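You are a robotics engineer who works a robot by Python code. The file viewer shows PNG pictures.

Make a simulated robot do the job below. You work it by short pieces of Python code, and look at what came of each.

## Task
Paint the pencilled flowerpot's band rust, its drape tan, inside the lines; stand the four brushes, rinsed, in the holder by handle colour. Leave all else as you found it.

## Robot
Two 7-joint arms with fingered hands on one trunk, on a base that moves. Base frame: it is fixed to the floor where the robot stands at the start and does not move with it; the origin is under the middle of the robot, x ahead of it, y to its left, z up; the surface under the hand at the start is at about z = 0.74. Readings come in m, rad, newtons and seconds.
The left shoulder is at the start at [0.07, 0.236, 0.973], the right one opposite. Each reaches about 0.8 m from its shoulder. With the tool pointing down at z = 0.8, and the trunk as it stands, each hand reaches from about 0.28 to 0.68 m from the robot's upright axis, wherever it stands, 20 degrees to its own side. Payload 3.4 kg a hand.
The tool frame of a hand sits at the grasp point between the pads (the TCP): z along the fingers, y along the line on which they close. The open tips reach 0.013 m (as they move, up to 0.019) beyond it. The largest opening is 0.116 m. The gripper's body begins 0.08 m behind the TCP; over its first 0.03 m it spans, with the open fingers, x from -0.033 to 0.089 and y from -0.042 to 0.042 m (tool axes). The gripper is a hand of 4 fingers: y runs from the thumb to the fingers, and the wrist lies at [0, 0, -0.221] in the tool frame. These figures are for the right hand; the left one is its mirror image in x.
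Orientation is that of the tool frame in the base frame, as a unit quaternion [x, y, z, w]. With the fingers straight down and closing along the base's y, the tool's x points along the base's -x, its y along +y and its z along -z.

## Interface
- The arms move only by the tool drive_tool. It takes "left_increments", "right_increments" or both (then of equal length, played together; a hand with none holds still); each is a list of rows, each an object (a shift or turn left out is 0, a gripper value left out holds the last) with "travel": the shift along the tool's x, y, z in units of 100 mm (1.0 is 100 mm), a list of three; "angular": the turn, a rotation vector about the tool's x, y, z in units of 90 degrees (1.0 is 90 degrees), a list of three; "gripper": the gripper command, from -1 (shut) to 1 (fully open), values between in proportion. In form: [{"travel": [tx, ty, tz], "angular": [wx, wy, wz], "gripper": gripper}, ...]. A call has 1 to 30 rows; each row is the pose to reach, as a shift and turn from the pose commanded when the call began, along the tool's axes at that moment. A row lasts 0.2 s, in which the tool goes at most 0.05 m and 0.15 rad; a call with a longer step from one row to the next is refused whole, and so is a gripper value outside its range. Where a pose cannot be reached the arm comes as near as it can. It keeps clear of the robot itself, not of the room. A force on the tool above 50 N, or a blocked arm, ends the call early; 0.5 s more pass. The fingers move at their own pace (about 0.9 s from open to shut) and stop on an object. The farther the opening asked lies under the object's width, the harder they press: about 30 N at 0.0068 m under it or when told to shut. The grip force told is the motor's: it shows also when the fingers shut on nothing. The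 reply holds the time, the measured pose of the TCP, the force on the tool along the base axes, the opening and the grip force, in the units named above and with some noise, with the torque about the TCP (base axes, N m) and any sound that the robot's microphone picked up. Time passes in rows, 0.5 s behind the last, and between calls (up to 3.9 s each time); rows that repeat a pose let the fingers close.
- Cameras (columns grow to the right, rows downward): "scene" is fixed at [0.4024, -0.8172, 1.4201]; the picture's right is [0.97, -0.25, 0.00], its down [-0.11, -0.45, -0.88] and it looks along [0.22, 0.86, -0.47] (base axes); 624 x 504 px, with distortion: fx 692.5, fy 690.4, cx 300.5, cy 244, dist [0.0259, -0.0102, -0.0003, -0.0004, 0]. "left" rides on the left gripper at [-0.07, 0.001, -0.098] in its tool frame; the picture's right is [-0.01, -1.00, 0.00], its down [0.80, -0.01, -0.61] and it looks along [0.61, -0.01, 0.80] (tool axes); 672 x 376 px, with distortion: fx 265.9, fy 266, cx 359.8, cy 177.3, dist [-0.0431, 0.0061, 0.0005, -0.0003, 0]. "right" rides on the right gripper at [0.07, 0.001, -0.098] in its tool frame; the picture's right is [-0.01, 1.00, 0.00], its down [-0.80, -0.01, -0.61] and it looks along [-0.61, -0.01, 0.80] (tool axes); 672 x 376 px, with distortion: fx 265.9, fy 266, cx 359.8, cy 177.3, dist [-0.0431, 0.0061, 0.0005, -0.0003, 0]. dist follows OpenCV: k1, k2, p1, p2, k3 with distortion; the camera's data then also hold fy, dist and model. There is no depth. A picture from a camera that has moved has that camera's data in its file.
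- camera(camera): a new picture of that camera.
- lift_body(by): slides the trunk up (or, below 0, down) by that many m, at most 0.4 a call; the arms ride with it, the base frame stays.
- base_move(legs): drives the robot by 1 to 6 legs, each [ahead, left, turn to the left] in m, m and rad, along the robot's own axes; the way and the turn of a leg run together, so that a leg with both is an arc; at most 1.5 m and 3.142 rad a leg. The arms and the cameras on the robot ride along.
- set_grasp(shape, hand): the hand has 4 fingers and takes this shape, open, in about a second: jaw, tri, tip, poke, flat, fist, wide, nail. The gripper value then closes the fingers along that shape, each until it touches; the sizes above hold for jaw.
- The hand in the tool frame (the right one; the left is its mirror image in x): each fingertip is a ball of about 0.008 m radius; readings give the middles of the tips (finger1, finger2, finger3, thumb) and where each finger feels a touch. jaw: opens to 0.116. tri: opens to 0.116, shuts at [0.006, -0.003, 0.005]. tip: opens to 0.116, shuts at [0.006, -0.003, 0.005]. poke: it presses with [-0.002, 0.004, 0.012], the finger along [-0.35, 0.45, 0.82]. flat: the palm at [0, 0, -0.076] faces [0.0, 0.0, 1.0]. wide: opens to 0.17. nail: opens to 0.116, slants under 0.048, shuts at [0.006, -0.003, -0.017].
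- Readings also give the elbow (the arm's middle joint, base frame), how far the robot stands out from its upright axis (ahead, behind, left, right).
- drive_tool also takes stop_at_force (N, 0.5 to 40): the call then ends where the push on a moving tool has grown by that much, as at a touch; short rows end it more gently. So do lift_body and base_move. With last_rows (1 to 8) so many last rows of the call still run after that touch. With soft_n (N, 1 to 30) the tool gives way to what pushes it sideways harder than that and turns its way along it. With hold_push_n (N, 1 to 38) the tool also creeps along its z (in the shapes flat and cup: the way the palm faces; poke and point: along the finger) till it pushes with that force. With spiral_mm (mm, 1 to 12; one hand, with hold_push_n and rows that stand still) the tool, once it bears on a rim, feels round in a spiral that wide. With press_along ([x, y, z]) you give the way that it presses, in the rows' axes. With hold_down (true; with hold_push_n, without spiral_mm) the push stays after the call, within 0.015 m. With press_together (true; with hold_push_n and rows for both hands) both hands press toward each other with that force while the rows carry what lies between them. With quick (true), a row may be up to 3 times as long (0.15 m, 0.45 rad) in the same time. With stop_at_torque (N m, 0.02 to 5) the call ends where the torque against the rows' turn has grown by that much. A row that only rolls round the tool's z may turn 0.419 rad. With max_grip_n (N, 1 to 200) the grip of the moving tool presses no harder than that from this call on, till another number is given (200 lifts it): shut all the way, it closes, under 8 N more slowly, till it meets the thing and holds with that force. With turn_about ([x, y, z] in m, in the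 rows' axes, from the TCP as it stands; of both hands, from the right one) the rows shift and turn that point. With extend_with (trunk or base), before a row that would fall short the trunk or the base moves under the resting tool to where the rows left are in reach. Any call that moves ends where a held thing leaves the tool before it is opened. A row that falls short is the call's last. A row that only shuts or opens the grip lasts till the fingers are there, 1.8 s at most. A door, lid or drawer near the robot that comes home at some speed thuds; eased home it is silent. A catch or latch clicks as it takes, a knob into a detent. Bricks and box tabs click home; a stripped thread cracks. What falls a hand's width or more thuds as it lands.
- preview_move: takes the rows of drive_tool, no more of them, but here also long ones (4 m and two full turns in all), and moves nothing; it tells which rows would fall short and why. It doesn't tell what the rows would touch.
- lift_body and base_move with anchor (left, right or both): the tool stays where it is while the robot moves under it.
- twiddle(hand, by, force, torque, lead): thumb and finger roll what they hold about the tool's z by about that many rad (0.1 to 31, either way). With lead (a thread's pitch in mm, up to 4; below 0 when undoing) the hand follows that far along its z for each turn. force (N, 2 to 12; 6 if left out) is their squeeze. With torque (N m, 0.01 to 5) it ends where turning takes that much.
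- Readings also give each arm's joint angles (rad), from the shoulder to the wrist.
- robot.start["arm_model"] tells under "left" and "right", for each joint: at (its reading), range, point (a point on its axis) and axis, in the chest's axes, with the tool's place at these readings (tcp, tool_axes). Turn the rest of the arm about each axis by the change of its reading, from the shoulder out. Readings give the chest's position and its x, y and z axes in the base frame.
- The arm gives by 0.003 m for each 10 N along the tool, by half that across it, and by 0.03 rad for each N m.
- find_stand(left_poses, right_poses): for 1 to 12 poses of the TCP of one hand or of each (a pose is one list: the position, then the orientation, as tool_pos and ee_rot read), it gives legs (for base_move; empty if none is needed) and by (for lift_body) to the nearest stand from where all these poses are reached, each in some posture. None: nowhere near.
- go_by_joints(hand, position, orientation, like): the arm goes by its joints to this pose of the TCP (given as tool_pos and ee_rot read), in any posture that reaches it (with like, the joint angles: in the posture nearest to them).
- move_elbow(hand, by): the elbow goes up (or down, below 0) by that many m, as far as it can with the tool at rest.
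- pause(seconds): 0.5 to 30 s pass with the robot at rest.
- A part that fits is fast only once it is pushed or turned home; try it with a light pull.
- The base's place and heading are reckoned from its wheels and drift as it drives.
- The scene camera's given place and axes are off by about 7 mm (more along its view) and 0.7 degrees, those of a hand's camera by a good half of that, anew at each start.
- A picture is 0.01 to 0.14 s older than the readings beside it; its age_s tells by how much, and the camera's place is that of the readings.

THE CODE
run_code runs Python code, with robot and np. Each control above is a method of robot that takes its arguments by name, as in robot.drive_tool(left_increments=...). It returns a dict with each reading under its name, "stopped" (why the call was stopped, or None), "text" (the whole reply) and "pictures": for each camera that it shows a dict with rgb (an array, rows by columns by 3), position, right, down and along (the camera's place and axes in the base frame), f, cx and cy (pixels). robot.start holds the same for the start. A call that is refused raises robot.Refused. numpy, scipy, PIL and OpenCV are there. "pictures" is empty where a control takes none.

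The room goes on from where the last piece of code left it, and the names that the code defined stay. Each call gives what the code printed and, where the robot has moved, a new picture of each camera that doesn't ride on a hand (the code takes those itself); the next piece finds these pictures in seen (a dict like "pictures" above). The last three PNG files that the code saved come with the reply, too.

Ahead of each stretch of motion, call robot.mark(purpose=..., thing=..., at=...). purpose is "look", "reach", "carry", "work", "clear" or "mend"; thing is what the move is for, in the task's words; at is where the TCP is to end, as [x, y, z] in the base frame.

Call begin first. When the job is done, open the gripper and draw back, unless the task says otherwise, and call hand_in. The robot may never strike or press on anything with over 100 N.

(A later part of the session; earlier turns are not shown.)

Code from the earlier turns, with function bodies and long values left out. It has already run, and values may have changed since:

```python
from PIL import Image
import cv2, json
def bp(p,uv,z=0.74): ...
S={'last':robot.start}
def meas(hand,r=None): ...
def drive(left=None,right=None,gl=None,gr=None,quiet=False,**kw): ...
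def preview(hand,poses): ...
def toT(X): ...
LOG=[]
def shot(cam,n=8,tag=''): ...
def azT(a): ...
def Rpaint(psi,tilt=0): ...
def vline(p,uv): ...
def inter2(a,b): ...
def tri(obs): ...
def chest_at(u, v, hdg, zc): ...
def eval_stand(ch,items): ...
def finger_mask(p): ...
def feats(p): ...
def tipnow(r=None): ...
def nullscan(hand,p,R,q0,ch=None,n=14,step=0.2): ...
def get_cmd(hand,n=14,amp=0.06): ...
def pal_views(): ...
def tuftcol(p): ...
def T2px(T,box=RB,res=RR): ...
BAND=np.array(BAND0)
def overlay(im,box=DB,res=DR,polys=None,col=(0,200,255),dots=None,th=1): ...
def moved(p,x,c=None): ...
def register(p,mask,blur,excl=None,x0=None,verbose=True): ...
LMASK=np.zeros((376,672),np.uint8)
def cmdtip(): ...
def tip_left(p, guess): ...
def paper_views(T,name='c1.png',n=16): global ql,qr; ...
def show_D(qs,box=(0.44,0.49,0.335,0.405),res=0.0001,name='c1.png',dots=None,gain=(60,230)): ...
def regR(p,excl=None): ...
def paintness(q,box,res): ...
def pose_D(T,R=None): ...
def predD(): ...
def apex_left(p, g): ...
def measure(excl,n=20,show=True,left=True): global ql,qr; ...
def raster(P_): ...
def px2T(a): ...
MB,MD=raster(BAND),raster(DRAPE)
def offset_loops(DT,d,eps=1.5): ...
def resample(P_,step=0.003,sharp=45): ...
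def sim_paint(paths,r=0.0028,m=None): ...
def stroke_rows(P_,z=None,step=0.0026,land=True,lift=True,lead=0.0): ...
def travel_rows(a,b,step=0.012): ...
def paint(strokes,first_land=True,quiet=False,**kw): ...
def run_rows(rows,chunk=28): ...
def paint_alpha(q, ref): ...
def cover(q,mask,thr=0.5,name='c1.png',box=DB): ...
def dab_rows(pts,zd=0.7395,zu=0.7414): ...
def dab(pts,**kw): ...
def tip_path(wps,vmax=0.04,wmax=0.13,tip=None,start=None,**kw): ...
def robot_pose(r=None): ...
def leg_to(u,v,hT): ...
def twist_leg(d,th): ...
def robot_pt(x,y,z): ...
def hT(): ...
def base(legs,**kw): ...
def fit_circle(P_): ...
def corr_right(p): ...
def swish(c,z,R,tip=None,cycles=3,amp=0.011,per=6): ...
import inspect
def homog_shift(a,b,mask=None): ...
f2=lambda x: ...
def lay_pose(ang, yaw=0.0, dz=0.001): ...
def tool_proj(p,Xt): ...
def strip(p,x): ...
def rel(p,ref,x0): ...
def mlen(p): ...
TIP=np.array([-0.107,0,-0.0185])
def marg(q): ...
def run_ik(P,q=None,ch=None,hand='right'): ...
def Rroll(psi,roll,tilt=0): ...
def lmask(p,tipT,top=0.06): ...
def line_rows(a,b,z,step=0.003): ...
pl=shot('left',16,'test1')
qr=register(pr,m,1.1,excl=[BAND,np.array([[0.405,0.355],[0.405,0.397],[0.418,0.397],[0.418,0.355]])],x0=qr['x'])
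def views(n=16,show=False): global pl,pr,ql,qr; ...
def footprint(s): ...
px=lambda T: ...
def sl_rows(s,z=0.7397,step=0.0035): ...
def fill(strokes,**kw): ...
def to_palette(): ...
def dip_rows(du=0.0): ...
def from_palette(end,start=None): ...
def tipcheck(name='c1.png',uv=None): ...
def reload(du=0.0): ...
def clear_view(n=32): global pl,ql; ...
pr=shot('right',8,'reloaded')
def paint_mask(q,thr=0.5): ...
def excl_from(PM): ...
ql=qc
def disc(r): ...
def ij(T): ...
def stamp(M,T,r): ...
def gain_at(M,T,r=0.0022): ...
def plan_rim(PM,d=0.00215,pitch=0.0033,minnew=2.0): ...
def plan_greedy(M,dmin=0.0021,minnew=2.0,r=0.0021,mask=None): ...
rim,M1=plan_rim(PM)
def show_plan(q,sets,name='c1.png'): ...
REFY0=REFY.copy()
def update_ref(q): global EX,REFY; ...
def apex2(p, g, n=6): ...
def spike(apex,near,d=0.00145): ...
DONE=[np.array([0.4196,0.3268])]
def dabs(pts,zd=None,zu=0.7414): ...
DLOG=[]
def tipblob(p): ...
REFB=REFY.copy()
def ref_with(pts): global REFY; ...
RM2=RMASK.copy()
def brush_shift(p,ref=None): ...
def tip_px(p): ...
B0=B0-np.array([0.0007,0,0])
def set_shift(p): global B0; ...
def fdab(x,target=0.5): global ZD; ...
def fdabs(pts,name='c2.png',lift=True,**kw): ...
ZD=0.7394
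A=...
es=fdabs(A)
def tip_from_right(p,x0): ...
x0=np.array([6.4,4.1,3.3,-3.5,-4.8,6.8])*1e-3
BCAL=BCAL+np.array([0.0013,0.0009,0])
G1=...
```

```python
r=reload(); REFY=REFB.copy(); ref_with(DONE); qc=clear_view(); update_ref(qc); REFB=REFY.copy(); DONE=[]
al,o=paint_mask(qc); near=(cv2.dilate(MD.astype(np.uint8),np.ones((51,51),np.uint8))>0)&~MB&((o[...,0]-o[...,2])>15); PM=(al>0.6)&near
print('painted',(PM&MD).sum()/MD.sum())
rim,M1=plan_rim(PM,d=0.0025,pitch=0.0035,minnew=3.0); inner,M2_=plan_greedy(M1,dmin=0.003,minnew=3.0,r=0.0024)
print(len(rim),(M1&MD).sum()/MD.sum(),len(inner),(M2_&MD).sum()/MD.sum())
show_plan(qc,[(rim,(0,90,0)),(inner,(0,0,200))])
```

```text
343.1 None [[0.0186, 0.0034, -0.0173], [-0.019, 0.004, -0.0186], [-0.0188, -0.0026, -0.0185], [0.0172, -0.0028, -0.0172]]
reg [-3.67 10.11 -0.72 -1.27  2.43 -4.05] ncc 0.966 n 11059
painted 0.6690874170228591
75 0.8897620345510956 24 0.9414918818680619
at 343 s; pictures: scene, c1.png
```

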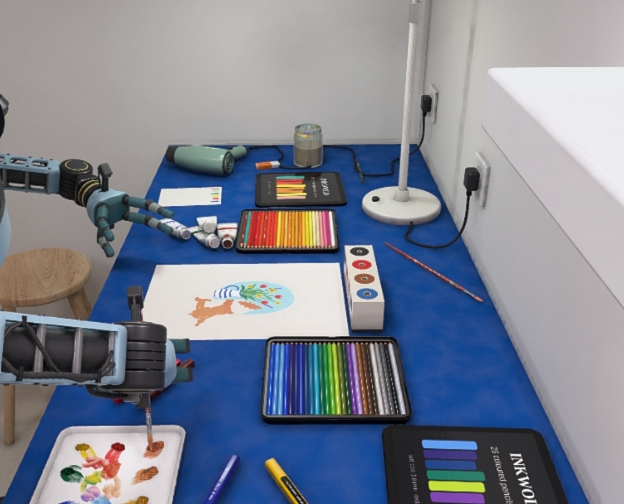

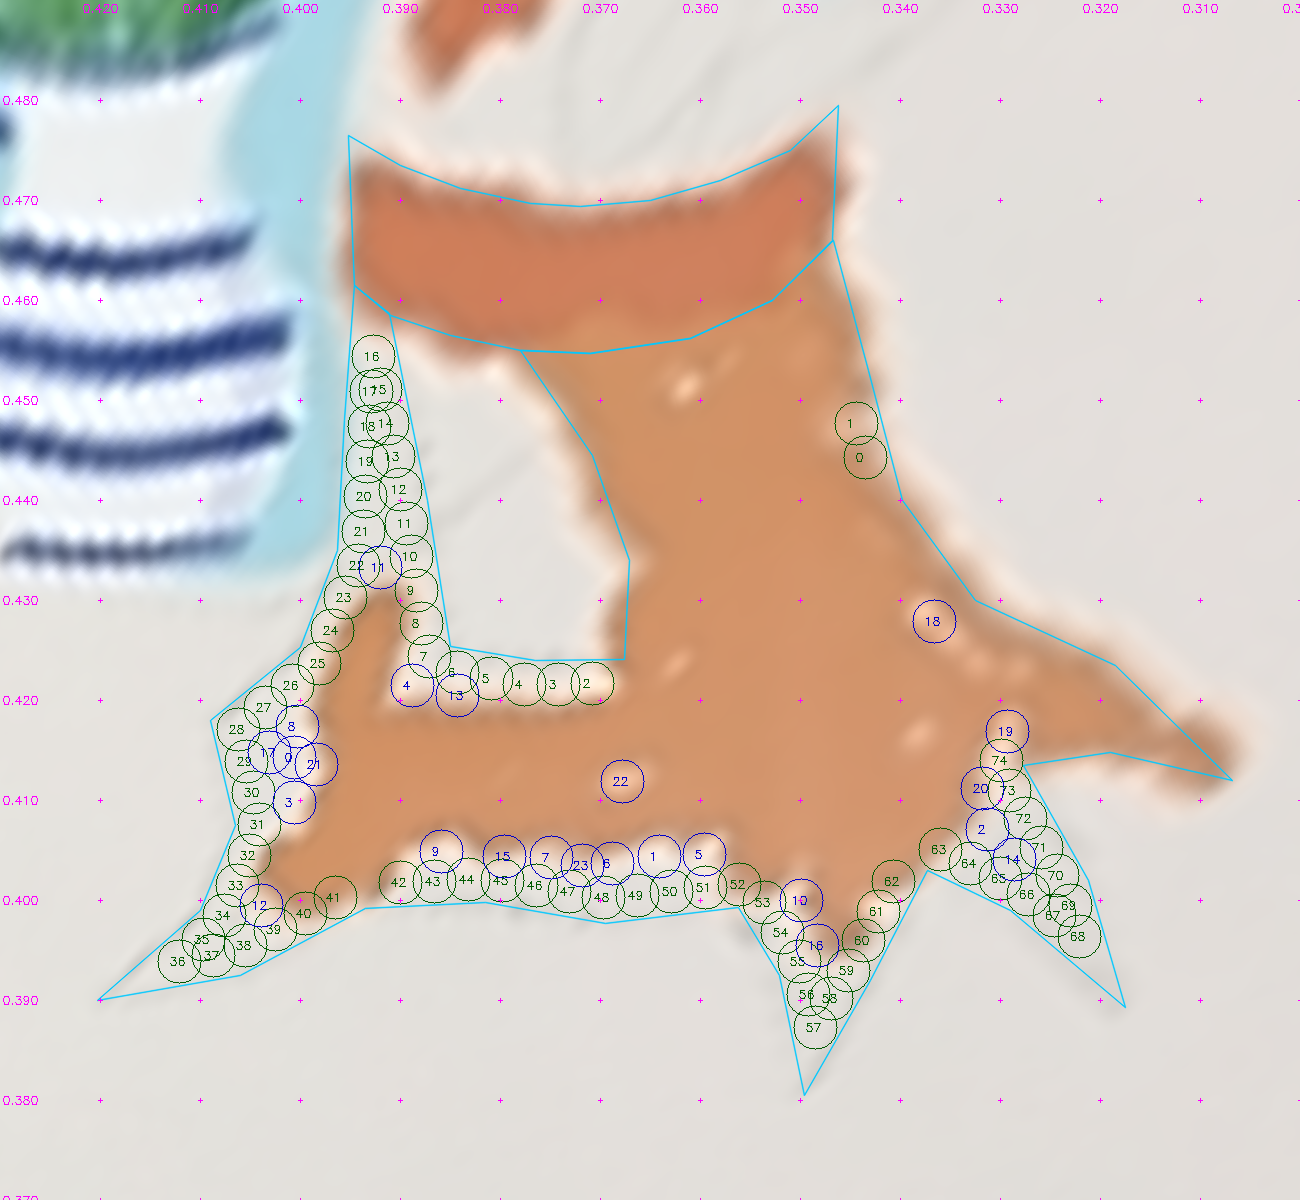

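```python
def fdab(x,target=0.4,loop=True):
    global ZD,BCAL,XR
    x=np.array(x,float); cur=predD(); rows=[]; d=np.linalg.norm(x-cur[:2]); zu=0.7416 if d<0.006 else 0.7428
    if cur[2]<0.741: rows.append(np.r_[cur[:2],zu])
    n=max(1,int(np.ceil(d/0.012))); rows+=[np.r_[cur[:2]+(x-cur[:2])*(k+1)/n,zu] for k in range(n)]
    if d>=0.006: rows.append(np.r_[x,0.7416])
    rows+=[np.r_[x,ZD+0.0008]]+[np.r_[x,ZD]]*3
    r=drive(right=[pose_D(t) for t in rows],quiet=True); Fs=[r['right_mean force'][2]]; z=ZD
    assert not r['stopped'],r['stopped']
    while Fs[-1]<0.18 and len(Fs)<3:
        z-=0.00028; r=drive(right=[pose_D(np.r_[x,z])]*3,quiet=True); Fs.append(r['right_mean force'][2])
    p=shot('right',3,'dab'); LOG.pop()
    e=dict(x=x,z=z,F=Fs,d=x-cur[:2],t=r['time'],patch=p['rgbf'][300:340,337:377].copy(),p=p,T=x)
    if loop:
        ref_with(DONE); T,q=tip_from_right(p,XR); e['T']=T; err=T-x
        if np.abs(err).max()<0.003: BCAL=BCAL+np.r_[0.35*err,0]
    e['sh']=set_shift(p); DLOG.append(e); DONE.append(e['T'])
    zc=z+np.clip(Fs[-1]-target,-0.4,1.2)*0.00045
    ZD=float(np.clip(ZD+(0.3 if zc<ZD else 0.6)*(zc-ZD),0.7383,0.7406))
    return e
def fdabs(pts,name='c2.png',lift=True,**kw):
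    es=[fdab(x,**kw) for x in pts]
    if lift: run_rows([np.r_[predD()[:2],0.7428]])
    for e in es: print(np.round(e['x']*1000,1),'off',np.round((e['T']-e['x'])*1000,1),'z %.2f'%(e['z']*1000-740),'F',e['F'],*e['sh'])
    ims=[cv2.resize(np.clip((e['patch']-40)*1.3,0,255).astype(np.uint8),None,fx=4,fy=4,interpolation=cv2.INTER_CUBIC) for e in es]
    while len(ims)%10: ims.append(ims[0]*0)
    Image.fromarray(np.vstack([np.hstack(ims[i:i+10]) for i in range(0,len(ims),10)])).save(name)
    print('t',S['last']['time'],'touch z',[t[2] if t else None for t in S['last']['right_touch']]); return es
XR=np.array([6.4,4.6,3.2,-3.5,-4.8,6.8])*1e-3
BCAL=BCAL+np.array([-0.0008,0.0,0]); set_shift(pr); ZD=0.7398
P=from_palette(pose_D((0.428,0.3366,0.7455))); print(preview('right',P)[:30])
robot.mark(purpose='work',thing='paint the drape tan along its lines',at=[float(x) for x in P[-1][0]])
r=drive(right=P+[pose_D((0.428,0.3366,0.7435))]); p=shot('right',4,'hover'); print(set_shift(p))
A=[inner[18],(0.4238,0.3318),inner[19],rim[74],inner[20],inner[2]]
es=fdabs(A); ref_with(DONE); qr['x']=XR; views(show=True)
show_D([qr,ql],box=(0.385,0.435,0.31,0.355),res=0.00006,gain=(60,245),dots=A)
```

```text
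every row is in reach
right fi
t 346.6 stopped None
  right [0.5008 0.2342 0.8511] dp mm [ 2.1 -0.4  1.4] drot [-0.     0.005 -0.006] F [0.6, -0.6, 0.8] w 0.0027 gf 6.6 q [0.152, 0.59, -0.782, 1.958, 1.958, -0.368, 0.145]
(array([ 0.1, -0.1]), 0.08)
[427.9 336.6] off [-0.2 -1. ] z -0.48 F [-0.07, 0.28] [ 0.1 -0.2] 0.08
[423.8 331.8] off [-0.4 -0.2] z -0.58 F [-0.29, 0.29] [ 0.3 -0.3] 0.11
[416.9 329.3] off [-0.7  0.1] z -0.40 F [0.6] [ 0.  -0.2] 0.07
[414.  329.9] off [ 0.2 -0.5] z -0.63 F [0.0, 0.79] [-0.1 -0.1] 0.08
[411.2 331.8] off [-1.2  0.3] z -0.66 F [0.03, 0.43] [-0.7 -1.2] 0.22
[407.1 331.3] off [ 0.8 -0.9] z -0.74 F [0.1, 0.71] [-0.4 -0.9] 0.24
t 359.3 touch z [-0.0177, -0.0176, -0.0184, -0.0179]
reg [-4.22 10.13  0.24 -2.37  2.35 -6.15] ncc 0.978 n 10374
reg [ 5.78  3.75  2.97 -2.34 -4.86  5.1 ] ncc 0.857 n 13442
at 359 s; pictures: scene, c2.png, c1.png
```

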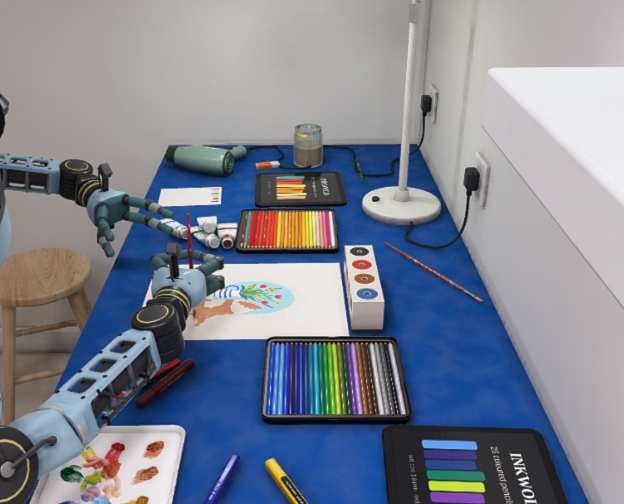

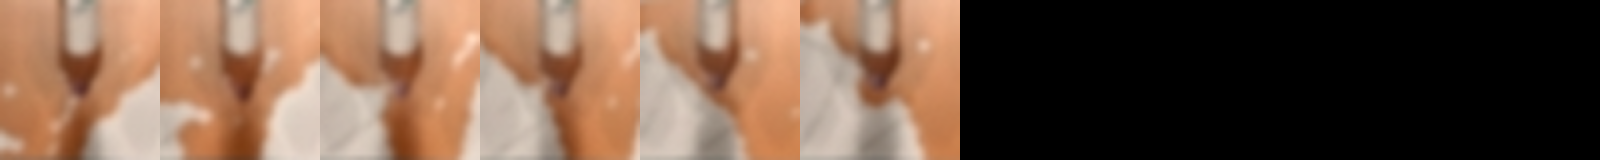

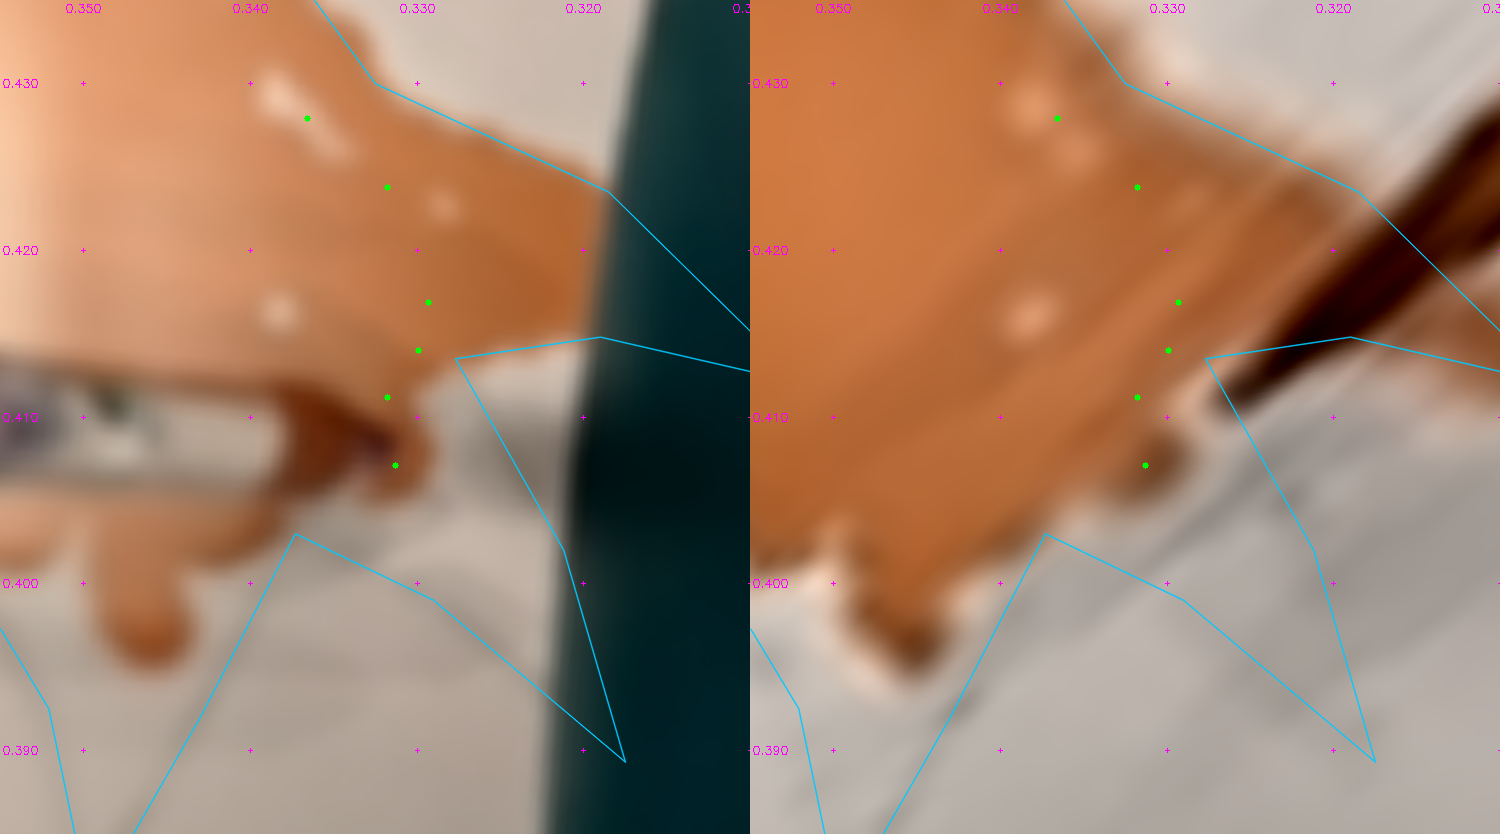

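```python
src=inspect.getsource(fdab).replace('Fs[-1]<0.18','Fs[-1]<0.27').replace('target=0.4','target=0.5'); exec(src); FD_SRC=src
s1=spike((0.3893,0.3175),rim[68],d=0.0018); s2=spike((0.3805,0.3496),rim[57],d=0.0018); print(s1,rim[68],s2,rim[57])
A=[rim[73],rim[72],rim[71],rim[70],(0.3990,0.3238),(0.3955,0.3215),rim[66]+np.array([0,0]),inner[14],rim[65],rim[64],rim[63],rim[61],rim[59],(0.3898,0.3478),(0.3862,0.3487),rim[55],inner[16],rim[54],inner[10],rim[53]]
es=fdabs(A); ref_with(DONE); qr['x']=XR; views(show=True)
show_D([qr,ql],box=(0.375,0.42,0.31,0.365),res=0.00007,gain=(60,245),dots=A)
```

```text
[0.3944 0.3208] [0.3964 0.3221] [0.3854 0.3488] [0.3873 0.3485]
[411.  329.1] off [ 0.4 -0.8] z -0.50 F [0.33] [-0.3 -0.5] 0.16
[408.2 327.5] off [-0.2 -0.3] z -0.52 F [0.27] [-0.3 -0.4] 0.18
[405.3 325.9] off [-0.  -0.2] z -0.83 F [0.02, 0.29] [-0.5 -0.3] 0.22
[402.5 324.3] off [-0.2 -0.5] z -0.94 F [-0.31, 0.88] [-0.4  0.1] 0.18
[399.  323.8] off [0.2 0.1] z -0.70 F [0.48] [ 0.  -0.2] 0.22
[395.5 321.5] off [0.1 0.2] z -0.70 F [2.12] [-0.1 -0. ] 0.15
[400.6 327.2] off [-0.5 -0.1] z -0.94 F [-0.13, 0.21, 0.92] [-0.3 -0.1] 0.2
[404.1 328.6] off [ 3.1 -0.5] z -1.05 F [-0.2, 0.1, 1.05] [-1.   0.7] 0.19
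[402.2 330. ] off [ 3.9 -0.1] z -0.58 F [1.92] [-0.6 -0. ] 0.24
[403.7 333. ] off [3.3 0.3] z -0.54 F [-0.33, 0.31] [-0.5 -0.9] 0.26
[405.1 336. ] off [ 3.6 -0.5] z -0.37 F [1.97] [ 0.1 -0.6] 0.27
[398.9 342.2] off [2.6 0.2] z -0.32 F [-0.25, 0.3] [ 0.2 -0.4] 0.29
[393.  345.2] off [2.1 0.5] z -0.15 F [0.45] [ 0.1 -0.3] 0.3
[389.8 347.8] off [1.6 0.2] z -0.16 F [1.05] [ 0.1 -0.4] 0.29
[386.2 348.7] off [1.2 0.3] z -0.01 F [0.95] [ 0.2 -0.2] 0.25
[393.9 350.1] off [ 1.4 -0.2] z -0.45 F [0.25, 0.01, -0.12] [ 0.1 -0.3] 0.3
[395.5 348.3] off [0.4 0.7] z -0.39 F [-0.32, 0.48] [ 0.2 -1.6] 0.32
[396.8 351.8] off [0.7 0.9] z -0.20 F [0.61] [ 0.2 -1.7] 0.32
[400.  349.9] off [0.2 0.1] z -0.73 F [-0.13, 0.12, 0.77] [-0.  -1.2] 0.31
[399.8 353.6] off [-0.6  1.1] z -0.30 F [0.39] [ 0.5 -1.3] 0.29
t 398.0 touch z [-0.0181, -0.0177, -0.0185, -0.0179]
reg [-1.41  9.13  0.19 -2.37  2.09  3.4 ] ncc 0.97 n 10174
reg [ 8.24  4.34  5.73 -2.5  -5.42 18.8 ] ncc 0.821 n 11659
at 398 s; pictures: scene, c2.png, c1.png
```

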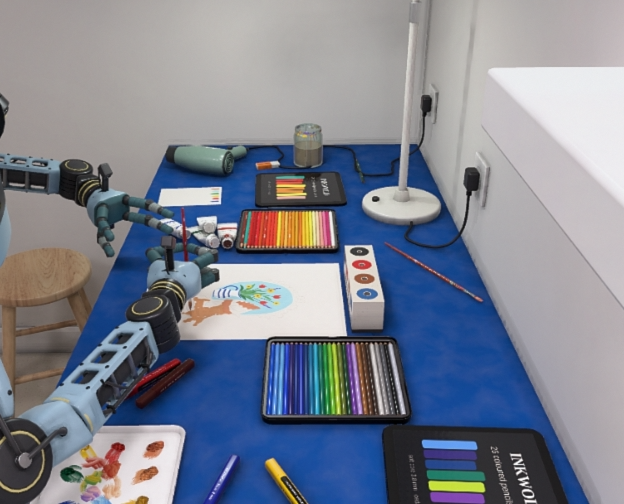

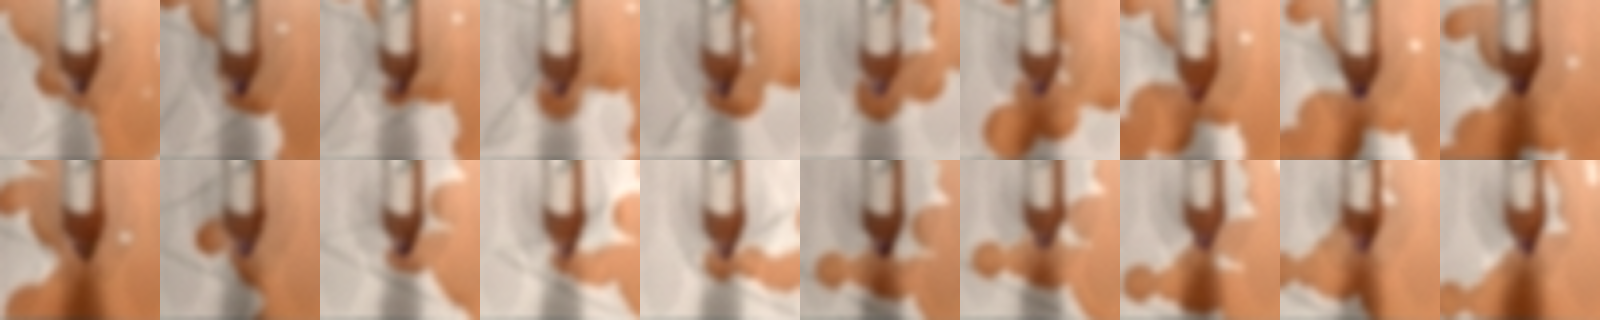

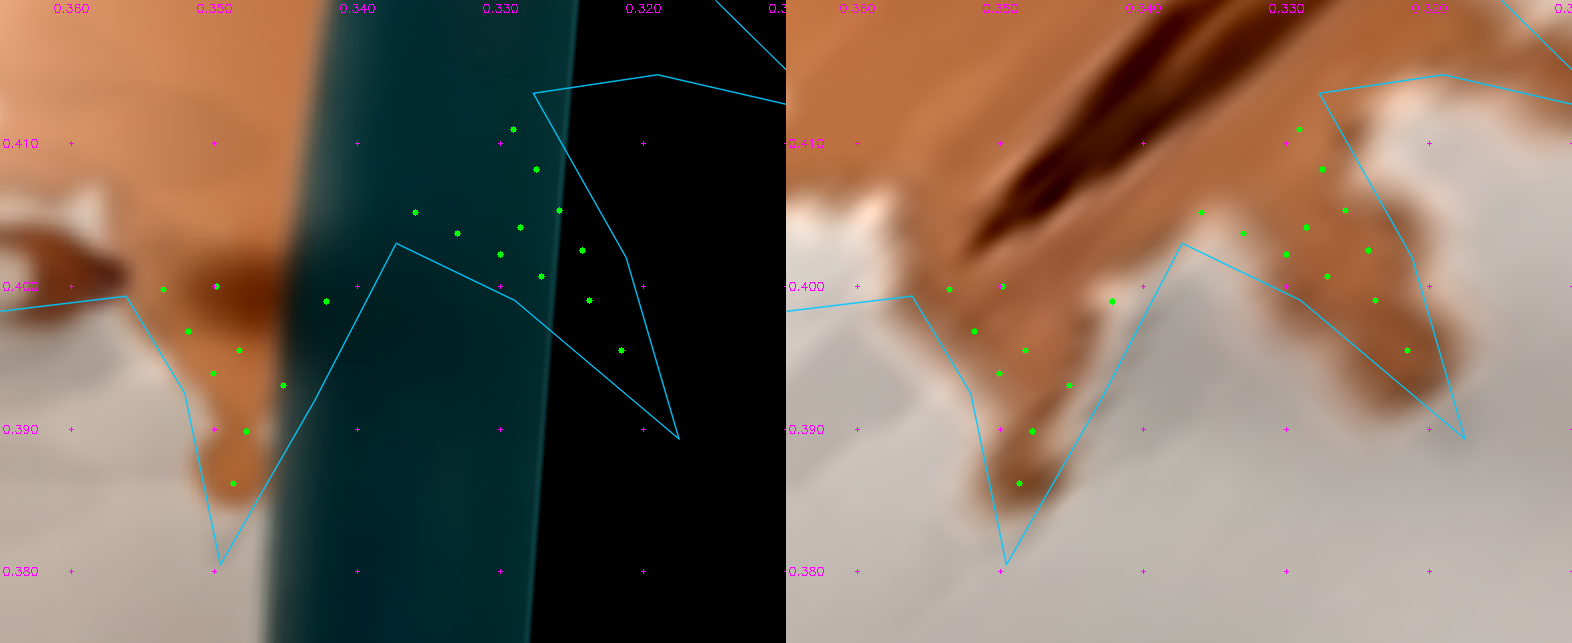

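```python
exec(FD_SRC.replace('np.abs(err).max()<0.003','np.abs(err).max()<0.005').replace('target=0.5','target=0.42'))
XR=np.array([8.6,4.3,4.0,-3,-5,16])*1e-3
A=[rim[51],rim[50],rim[49],rim[48],rim[47],rim[46],rim[45],rim[44],rim[43],rim[42]]
es=fdabs(A,lift=False,name='c3.png')
A2=[rim[40],rim[39],rim[38],(0.3949,0.4088),(0.3936,0.4123),rim[34],rim[33],rim[32],rim[31],rim[30],rim[29],rim[28]]
es=fdabs(A2); ref_with(DONE); qr['x']=XR; views(show=True)
show_D([qr,ql],box=(0.38,0.43,0.35,0.425),res=0.00009,gain=(60,245),dots=A+A2)
```

```text
[401.3 359.5] off [-1.6 -1.1] z -0.88 F [-0.75, -0.21, 0.82] [-0.1 -0.2] 0.33
[400.9 362.9] off [-1.  -1.4] z -0.99 F [-0.65, -0.14, 1.53] [ 0.1 -0.8] 0.3
[400.5 366.3] off [-1.9 -1.1] z -0.45 F [0.88] [ 0.2 -0.7] 0.29
[400.3 369.7] off [0.6 0.9] z -0.32 F [1.54] [-0.1 -0.6] 0.32
[400.9 373.1] off [1.1 1.1] z -0.30 F [0.2, 0.71] [ 1.3 -0.6] 0.23
[401.5 376.4] off [-0.2 -0.1] z -0.07 F [1.21] [1.2 0. ] 0.22
[402.  379.8] off [-0.   0.1] z -0.41 F [-0.12, -0.15, 0.47] [ 1.4 -0.4] 0.21
[402.1 383.2] off [0.  0.3] z -0.57 F [-0.18, 0.15, 0.4] [ 1.2 -0.1] 0.21
[401.9 386.6] off [0.3 0.2] z -0.47 F [-0.22, 1.27] [0.8 0.7] 0.15
[401.8 390. ] off [-0.1  0.4] z -0.12 F [1.41] [ 1.  -0.2] 0.15
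t 419.1 touch z [-0.0184, -0.0181, -0.0178, -0.0183]
[398.7 399.5] off [-0.3  0.4] z -0.14 F [-0.4, 0.28] [1. 0.] 0.19
[397.1 402.5] off [0.2 0.4] z 0.04 F [0.29] [1.  0.1] 0.2
[395.5 405.5] off [0.1 0.3] z 0.02 F [0.37] [1.1 0. ] 0.17
[394.9 408.8] off [0.1 0.3] z -0.26 F [-0.09, 1.59] [ 1.  -1.1] 0.16
[393.6 412.3] off [-0.1 -1.7] z -0.12 F [-0.03, 0.64] [0.9 0. ] 0.13
[398.5 407.6] off [0.7 0.5] z 0.11 F [1.17] [ 1.1 -0.1] 0.15
[401.5 406.3] off [-0.1 -0.8] z 0.03 F [-0.34, 0.4] [ 1.  -0.1] 0.18
[404.5 405.1] off [0.5 0.2] z 0.23 F [0.34] [ 1. -0.] 0.17
[407.6 404.1] off [0.4 0.1] z -0.34 F [0.26, 0.24, 0.86] [ 1.2 -0.9] 0.17
[410.8 404.7] off [-0.6 -0.5] z -0.17 F [-0.17, 0.62] [ 1.3 -0.9] 0.19
[413.9 405.4] off [ 0.5 -0.1] z -0.23 F [0.15, 1.1] [ 1.4 -1. ] 0.2
[417.1 406.2] off [-0.3  0.1] z 0.07 F [0.3] [ 1.1 -0.6] 0.2
t 443.0 touch z [-0.0184, -0.0175, -0.0175, -0.0169]
reg [-1.62  9.26  0.29 -1.4   2.49  4.5 ] ncc 0.959 n 9673
reg [ 7.69  5.45  3.35  1.79 -8.33 19.15] ncc 0.98 n 9553
at 443 s; pictures: scene, c3.png, c2.png, c1.png
```

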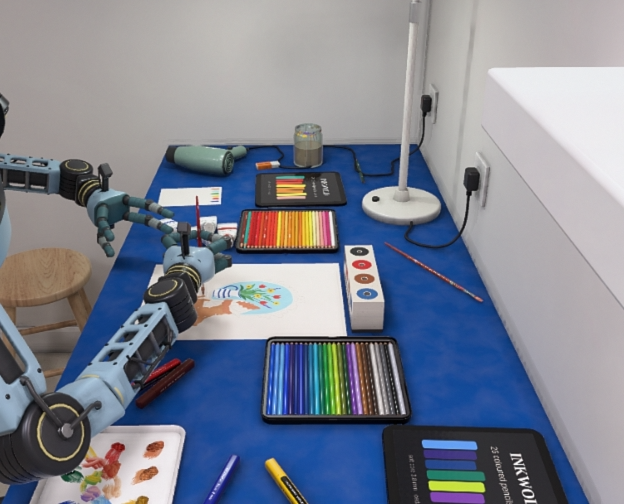

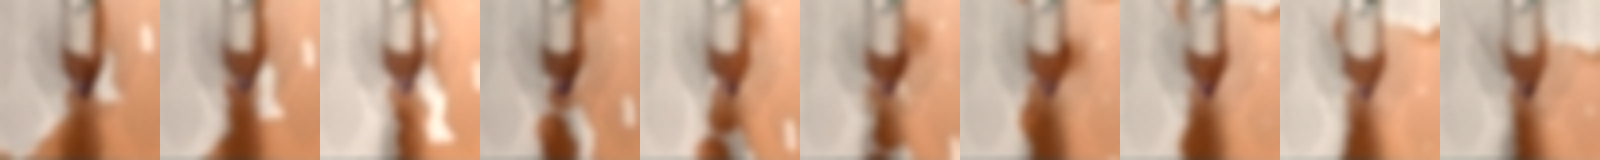

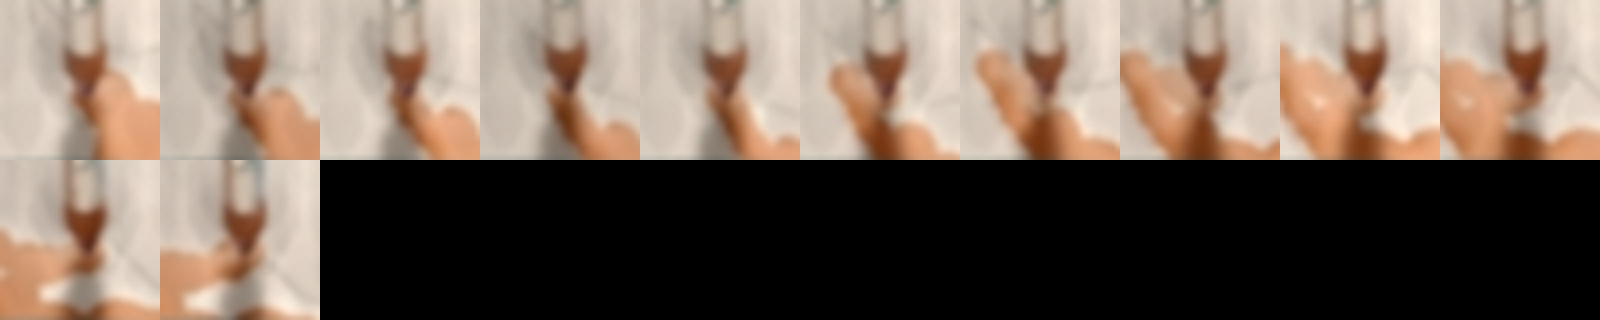

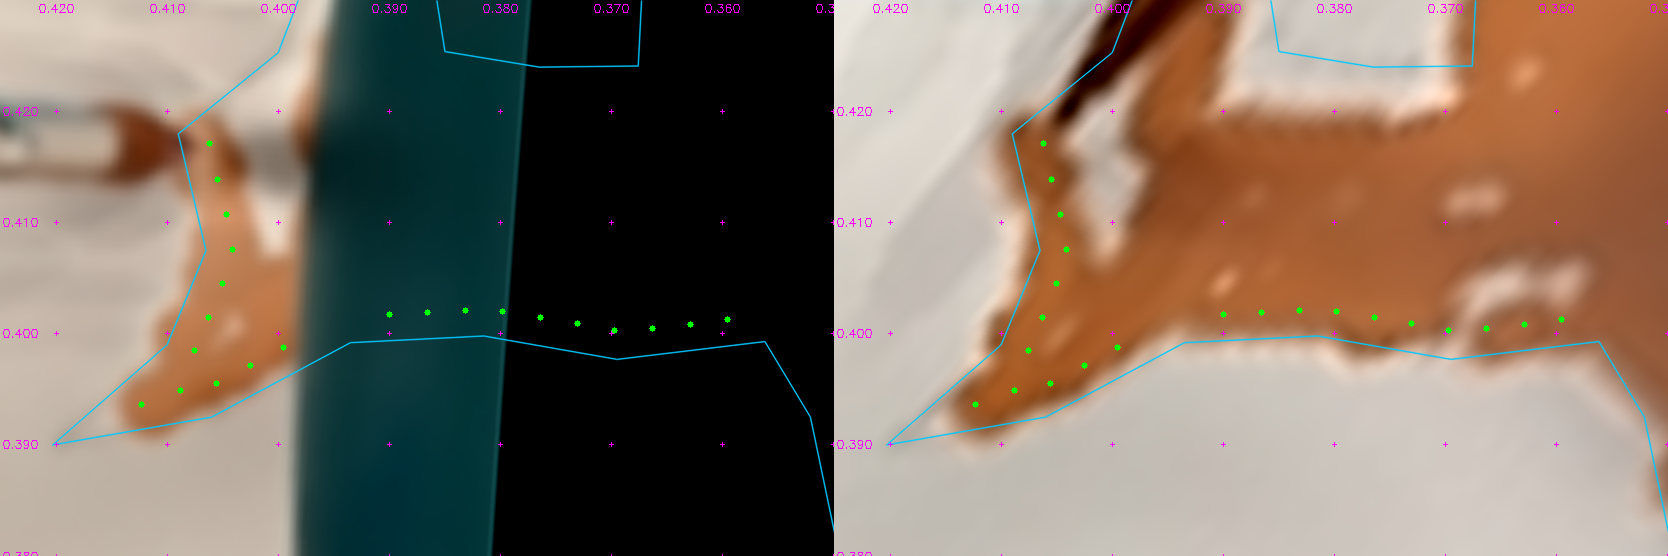

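```python
A=[(0.4085,0.4005),(0.4120,0.4005),(0.4135,0.3982),(0.4165,0.4012),(0.4190,0.4030),rim[26],rim[25],rim[24],rim[23]]
es=fdabs(A); ref_with(DONE); qr['x']=XR; views(show=True)
show_D([qr,ql],box=(0.395,0.445,0.375,0.42),res=0.00007,gain=(60,245),dots=A)
```

```text
[408.5 400.5] off [-0.5  0.4] z 0.05 F [1.84] [ 0.9 -0.8] 0.15
[412.  400.5] off [ 0.5 -0.2] z -0.19 F [0.11, 0.25, 1.68] [ 1.1 -0.7] 0.22
[413.5 398.2] off [ 0.2 -0.4] z -0.19 F [-0.28, -0.13, 0.5] [ 1.  -0.5] 0.17
[416.5 401.2] off [-0.2  0. ] z 0.21 F [0.31] [ 1.  -0.5] 0.18
[419. 403.] off [-0.7  1.1] z 0.19 F [1.57] [ 0.7 -1. ] 0.22
[421.5 400.8] off [ 1.1 -0.7] z 0.51 F [1.19] [ 1.  -0.4] 0.32
[423.7 398.1] off [ 0.6 -0.6] z 0.32 F [0.24, 1.2] [ 1.6 -1. ] 0.25
[427.  396.8] off [0.1 0.3] z 0.60 F [0.77] [ 1.4 -0.9] 0.27
[430.3 395.5] off [0.4 0.1] z 0.32 F [-0.05, 0.37] [ 1.1 -0.6] 0.21
t 460.5 touch z [-0.0184, -0.0181, -0.0185, -0.0182]
reg [-1.65  9.3   0.38 -1.35  2.59  4.55] ncc 0.952 n 9875
reg [10.42  4.7   4.32 -0.64 -6.99 20.16] ncc 0.969 n 11543
at 461 s; pictures: scene, c2.png, c1.png
```

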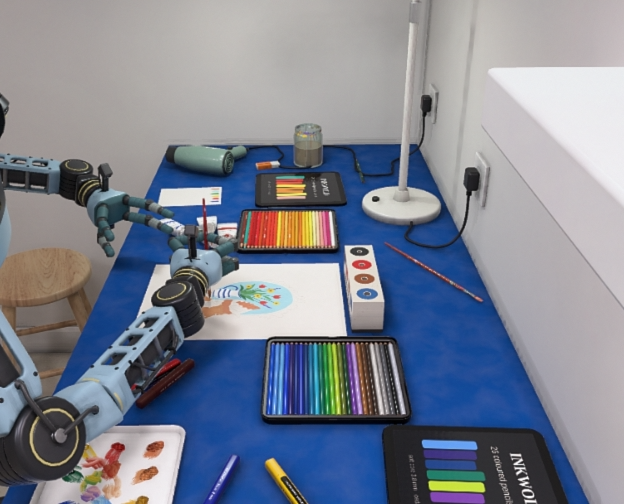

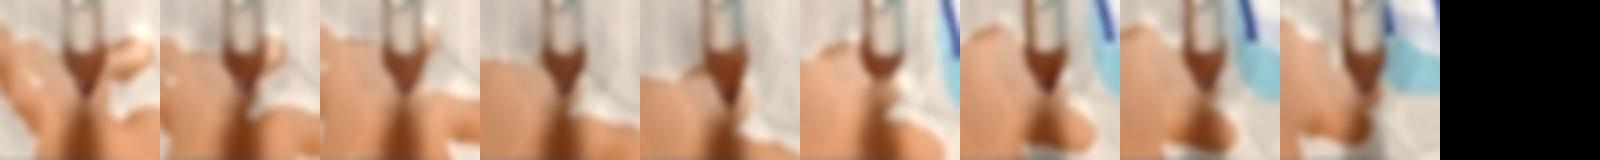

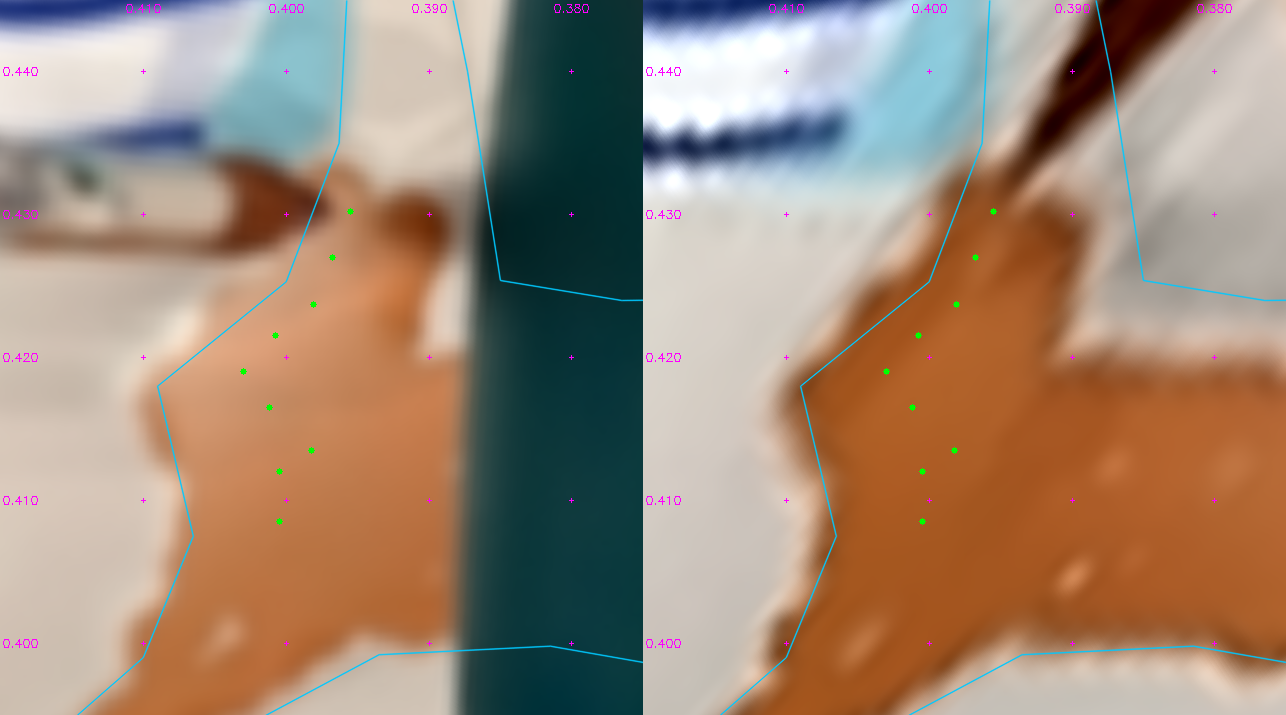

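```python
def tip_from_right(p,x0):
    q=register(p,RM2,1.1,excl=[],x0=x0,verbose=False); s,res=brush_shift(p)
    return np.ravel(toT(bp(q,np.array([356.3,324.8])+s*1.05,0.74)))[:2]+np.array([0.0003,0.0008]),q
BCAL=BCAL+np.array([0.0003,0.0008,0]); set_shift(pr); XR=np.array([9.0,4.8,4.0,-1,-7,19])*1e-3
exec(FD_SRC.replace('np.abs(err).max()<0.003','np.abs(err).max()<0.005').replace('target=0.5','target=0.15').replace('len(Fs)<3','len(Fs)<5').replace('z-=0.00028','z-=0.00022'))
ZD=0.7406
A=[(0.4335,0.3930),(0.437,0.3928),(0.4405,0.3925),(0.444,0.3920),(0.4475,0.3920),(0.451,0.3922),(0.4545,0.3925)]
es=fdabs(A); ref_with(DONE); qr['x']=XR; views(show=True)
show_D([qr,ql],box=(0.42,0.47,0.37,0.415),res=0.00007,gain=(60,245),dots=A)
```

```text
[433.5 393. ] off [0.3 0.5] z 0.38 F [0.24, 1.01] [ 0.9 -0.4] 0.22
[437.  392.8] off [-0.1  0. ] z 0.60 F [0.51] [ 0.9 -0.1] 0.2
[440.5 392.5] off [-0.4  1. ] z 0.38 F [0.11, 0.62] [0.6 0.1] 0.29
[444. 392.] off [-0.3  0.3] z 0.16 F [-0.1, -0.28, 1.27] [0.3 0.2] 0.32
[447.5 392. ] off [-0.6  0.7] z 0.16 F [0.22, -0.07, 0.27] [-0.1  0.7] 0.27
[451.  392.2] off [1.4 1.1] z 0.04 F [-0.21, 0.02, 0.47] [ 0.8 -0.3] 0.23
[454.5 392.5] off [ 0.4 -0.3] z -0.04 F [-0.54, 0.26, 1.61] [ 0.9 -1.2] 0.24
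t 477.2 touch z [-0.0185, -0.0178, -0.0175, -0.018]
reg [-1.77  9.36  0.43 -0.73  2.54  5.09] ncc 0.948 n 10077
reg [ 9.75  4.23  2.63 -1.57 -8.02 18.98] ncc 0.954 n 12503
at 477 s; pictures: scene, c2.png, c1.png
```

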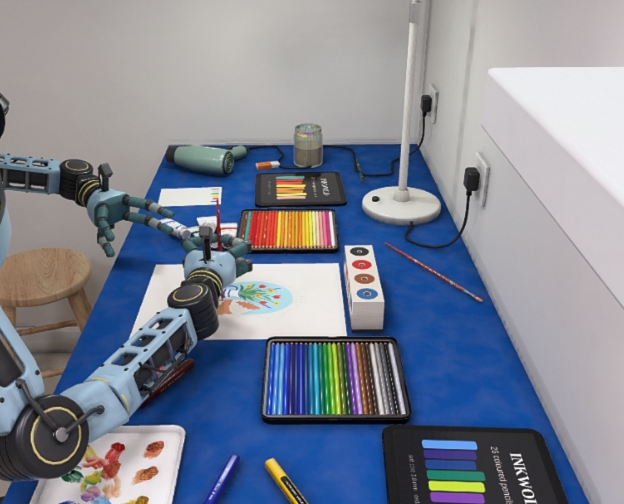

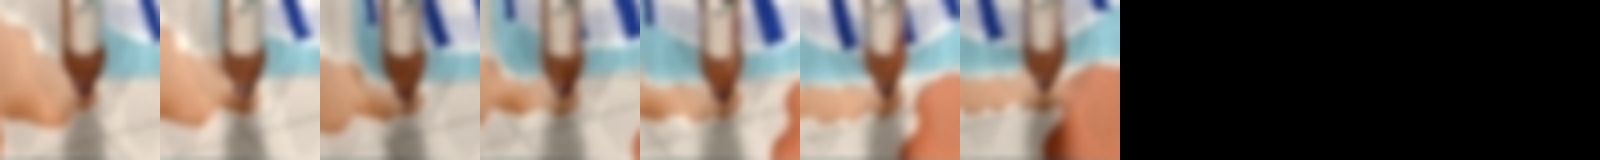

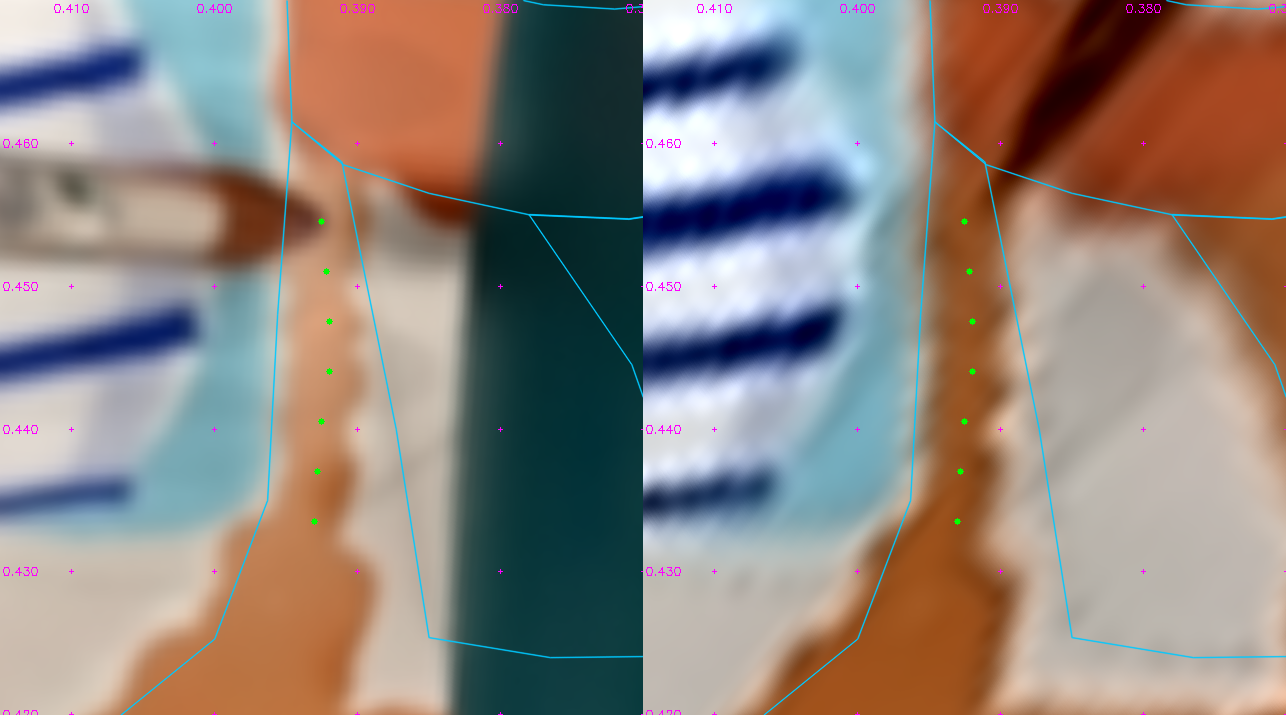

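```python
exec(FD_SRC.replace('np.abs(err).max()<0.003','np.abs(err).max()<0.005').replace('target=0.5','target=0.3').replace('len(Fs)<3','len(Fs)<4').replace('z-=0.00028','z-=0.00025'))
ZD=0.7403
A=[(0.4405,0.3902),(0.437,0.3896),(0.4335,0.3891),(0.430,0.3884),(0.4265,0.3880),(0.4228,0.3888)]
es=fdabs(A,lift=False)
```

```text
[440.5 390.2] off [-0.9 -0.9] z 0.30 F [0.29] [ 0.8 -0.7] 0.25
[437.  389.6] off [0.2 0. ] z 0.05 F [0.15, 0.55] [ 0.6 -0.5] 0.25
[433.5 389.1] off [ 0.4 -0.2] z 0.01 F [-0.07, 0.5] [ 0.8 -0.9] 0.23
[430.  388.4] off [-0.6 -0.3] z -0.54 F [0.23, -0.2, 0.17, 1.08] [ 0.3 -0.6] 0.25
[426.5 388. ] off [ 0.4 -0.6] z -0.41 F [0.05, 0.25, 0.77] [ 0.3 -0.6] 0.22
[422.8 388.8] off [-0.3  0.4] z -0.25 F [0.1, 0.29] [ 0.6 -0.7] 0.22
t 491.1 touch z [-0.0185, -0.0183, -0.0173, -0.0182]
at 491 s; pictures: scene, c2.png
```

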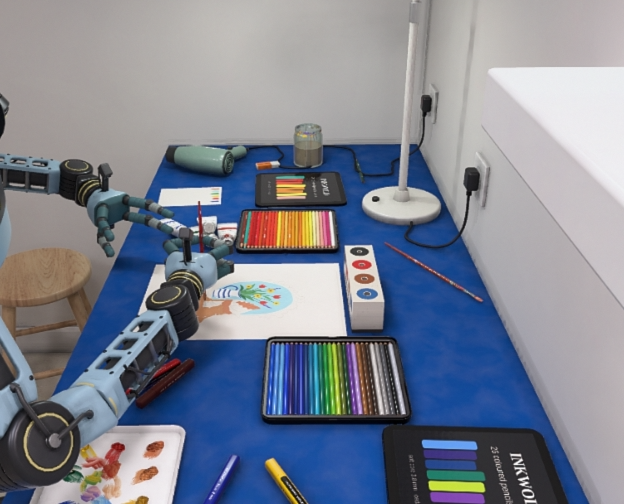

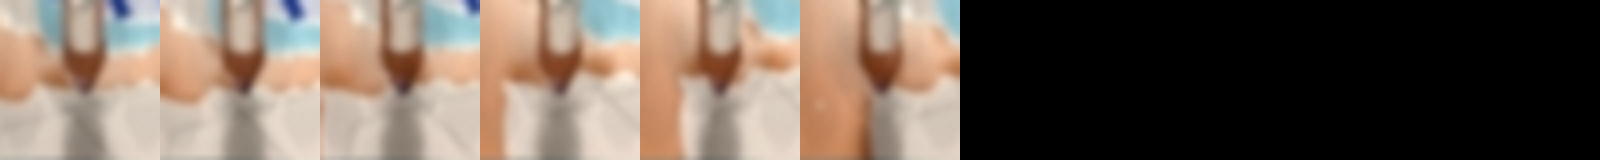

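```python
run_rows([np.r_[predD()[:2],0.7425],np.r_[predD()[:2],0.748]])
r=reload()
def clear_view(n=40):
    global ql,pl,REFY
    keep=REFY; REFY=REFY0; pl=shot('left',n,'clear view'); ql=register(pl,LMASK,0,excl=[BAND,DRAPE_OUT],x0=ql['x']); REFY=keep; return ql
cs,_=cv2.findContours(cv2.dilate(MD.astype(np.uint8),np.ones((31,31),np.uint8)),cv2.RETR_EXTERNAL,cv2.CHAIN_APPROX_SIMPLE); DRAPE_OUT=px2T(cs[0][:,0,:].astype(float))
qc=clear_view(); update_ref(qc); REFB=REFY.copy(); DONE=[]
al,o=paint_mask(qc); near=(cv2.dilate(MD.astype(np.uint8),np.ones((71,71),np.uint8))>0)&~MB&((o[...,0]-o[...,2])>15); PM=(al>0.55)&near
print('painted',(PM&MD).sum()/MD.sum())
show_D([qc],box=(0.37,0.49,0.30,0.43),res=0.0001,gain=(90,235))
```

```text
498.1 None [[0.0185, 0.0042, -0.0183], [-0.0189, 0.0045, -0.0181], [-0.0196, -0.0024, -0.0185], [0.0179, -0.0028, -0.0176]]
reg [ 0.14  9.06 -0.69 -1.2   2.07  3.22] ncc 0.983 n 8266
painted 0.895121479043655
at 498 s; pictures: scene, c1.png
```

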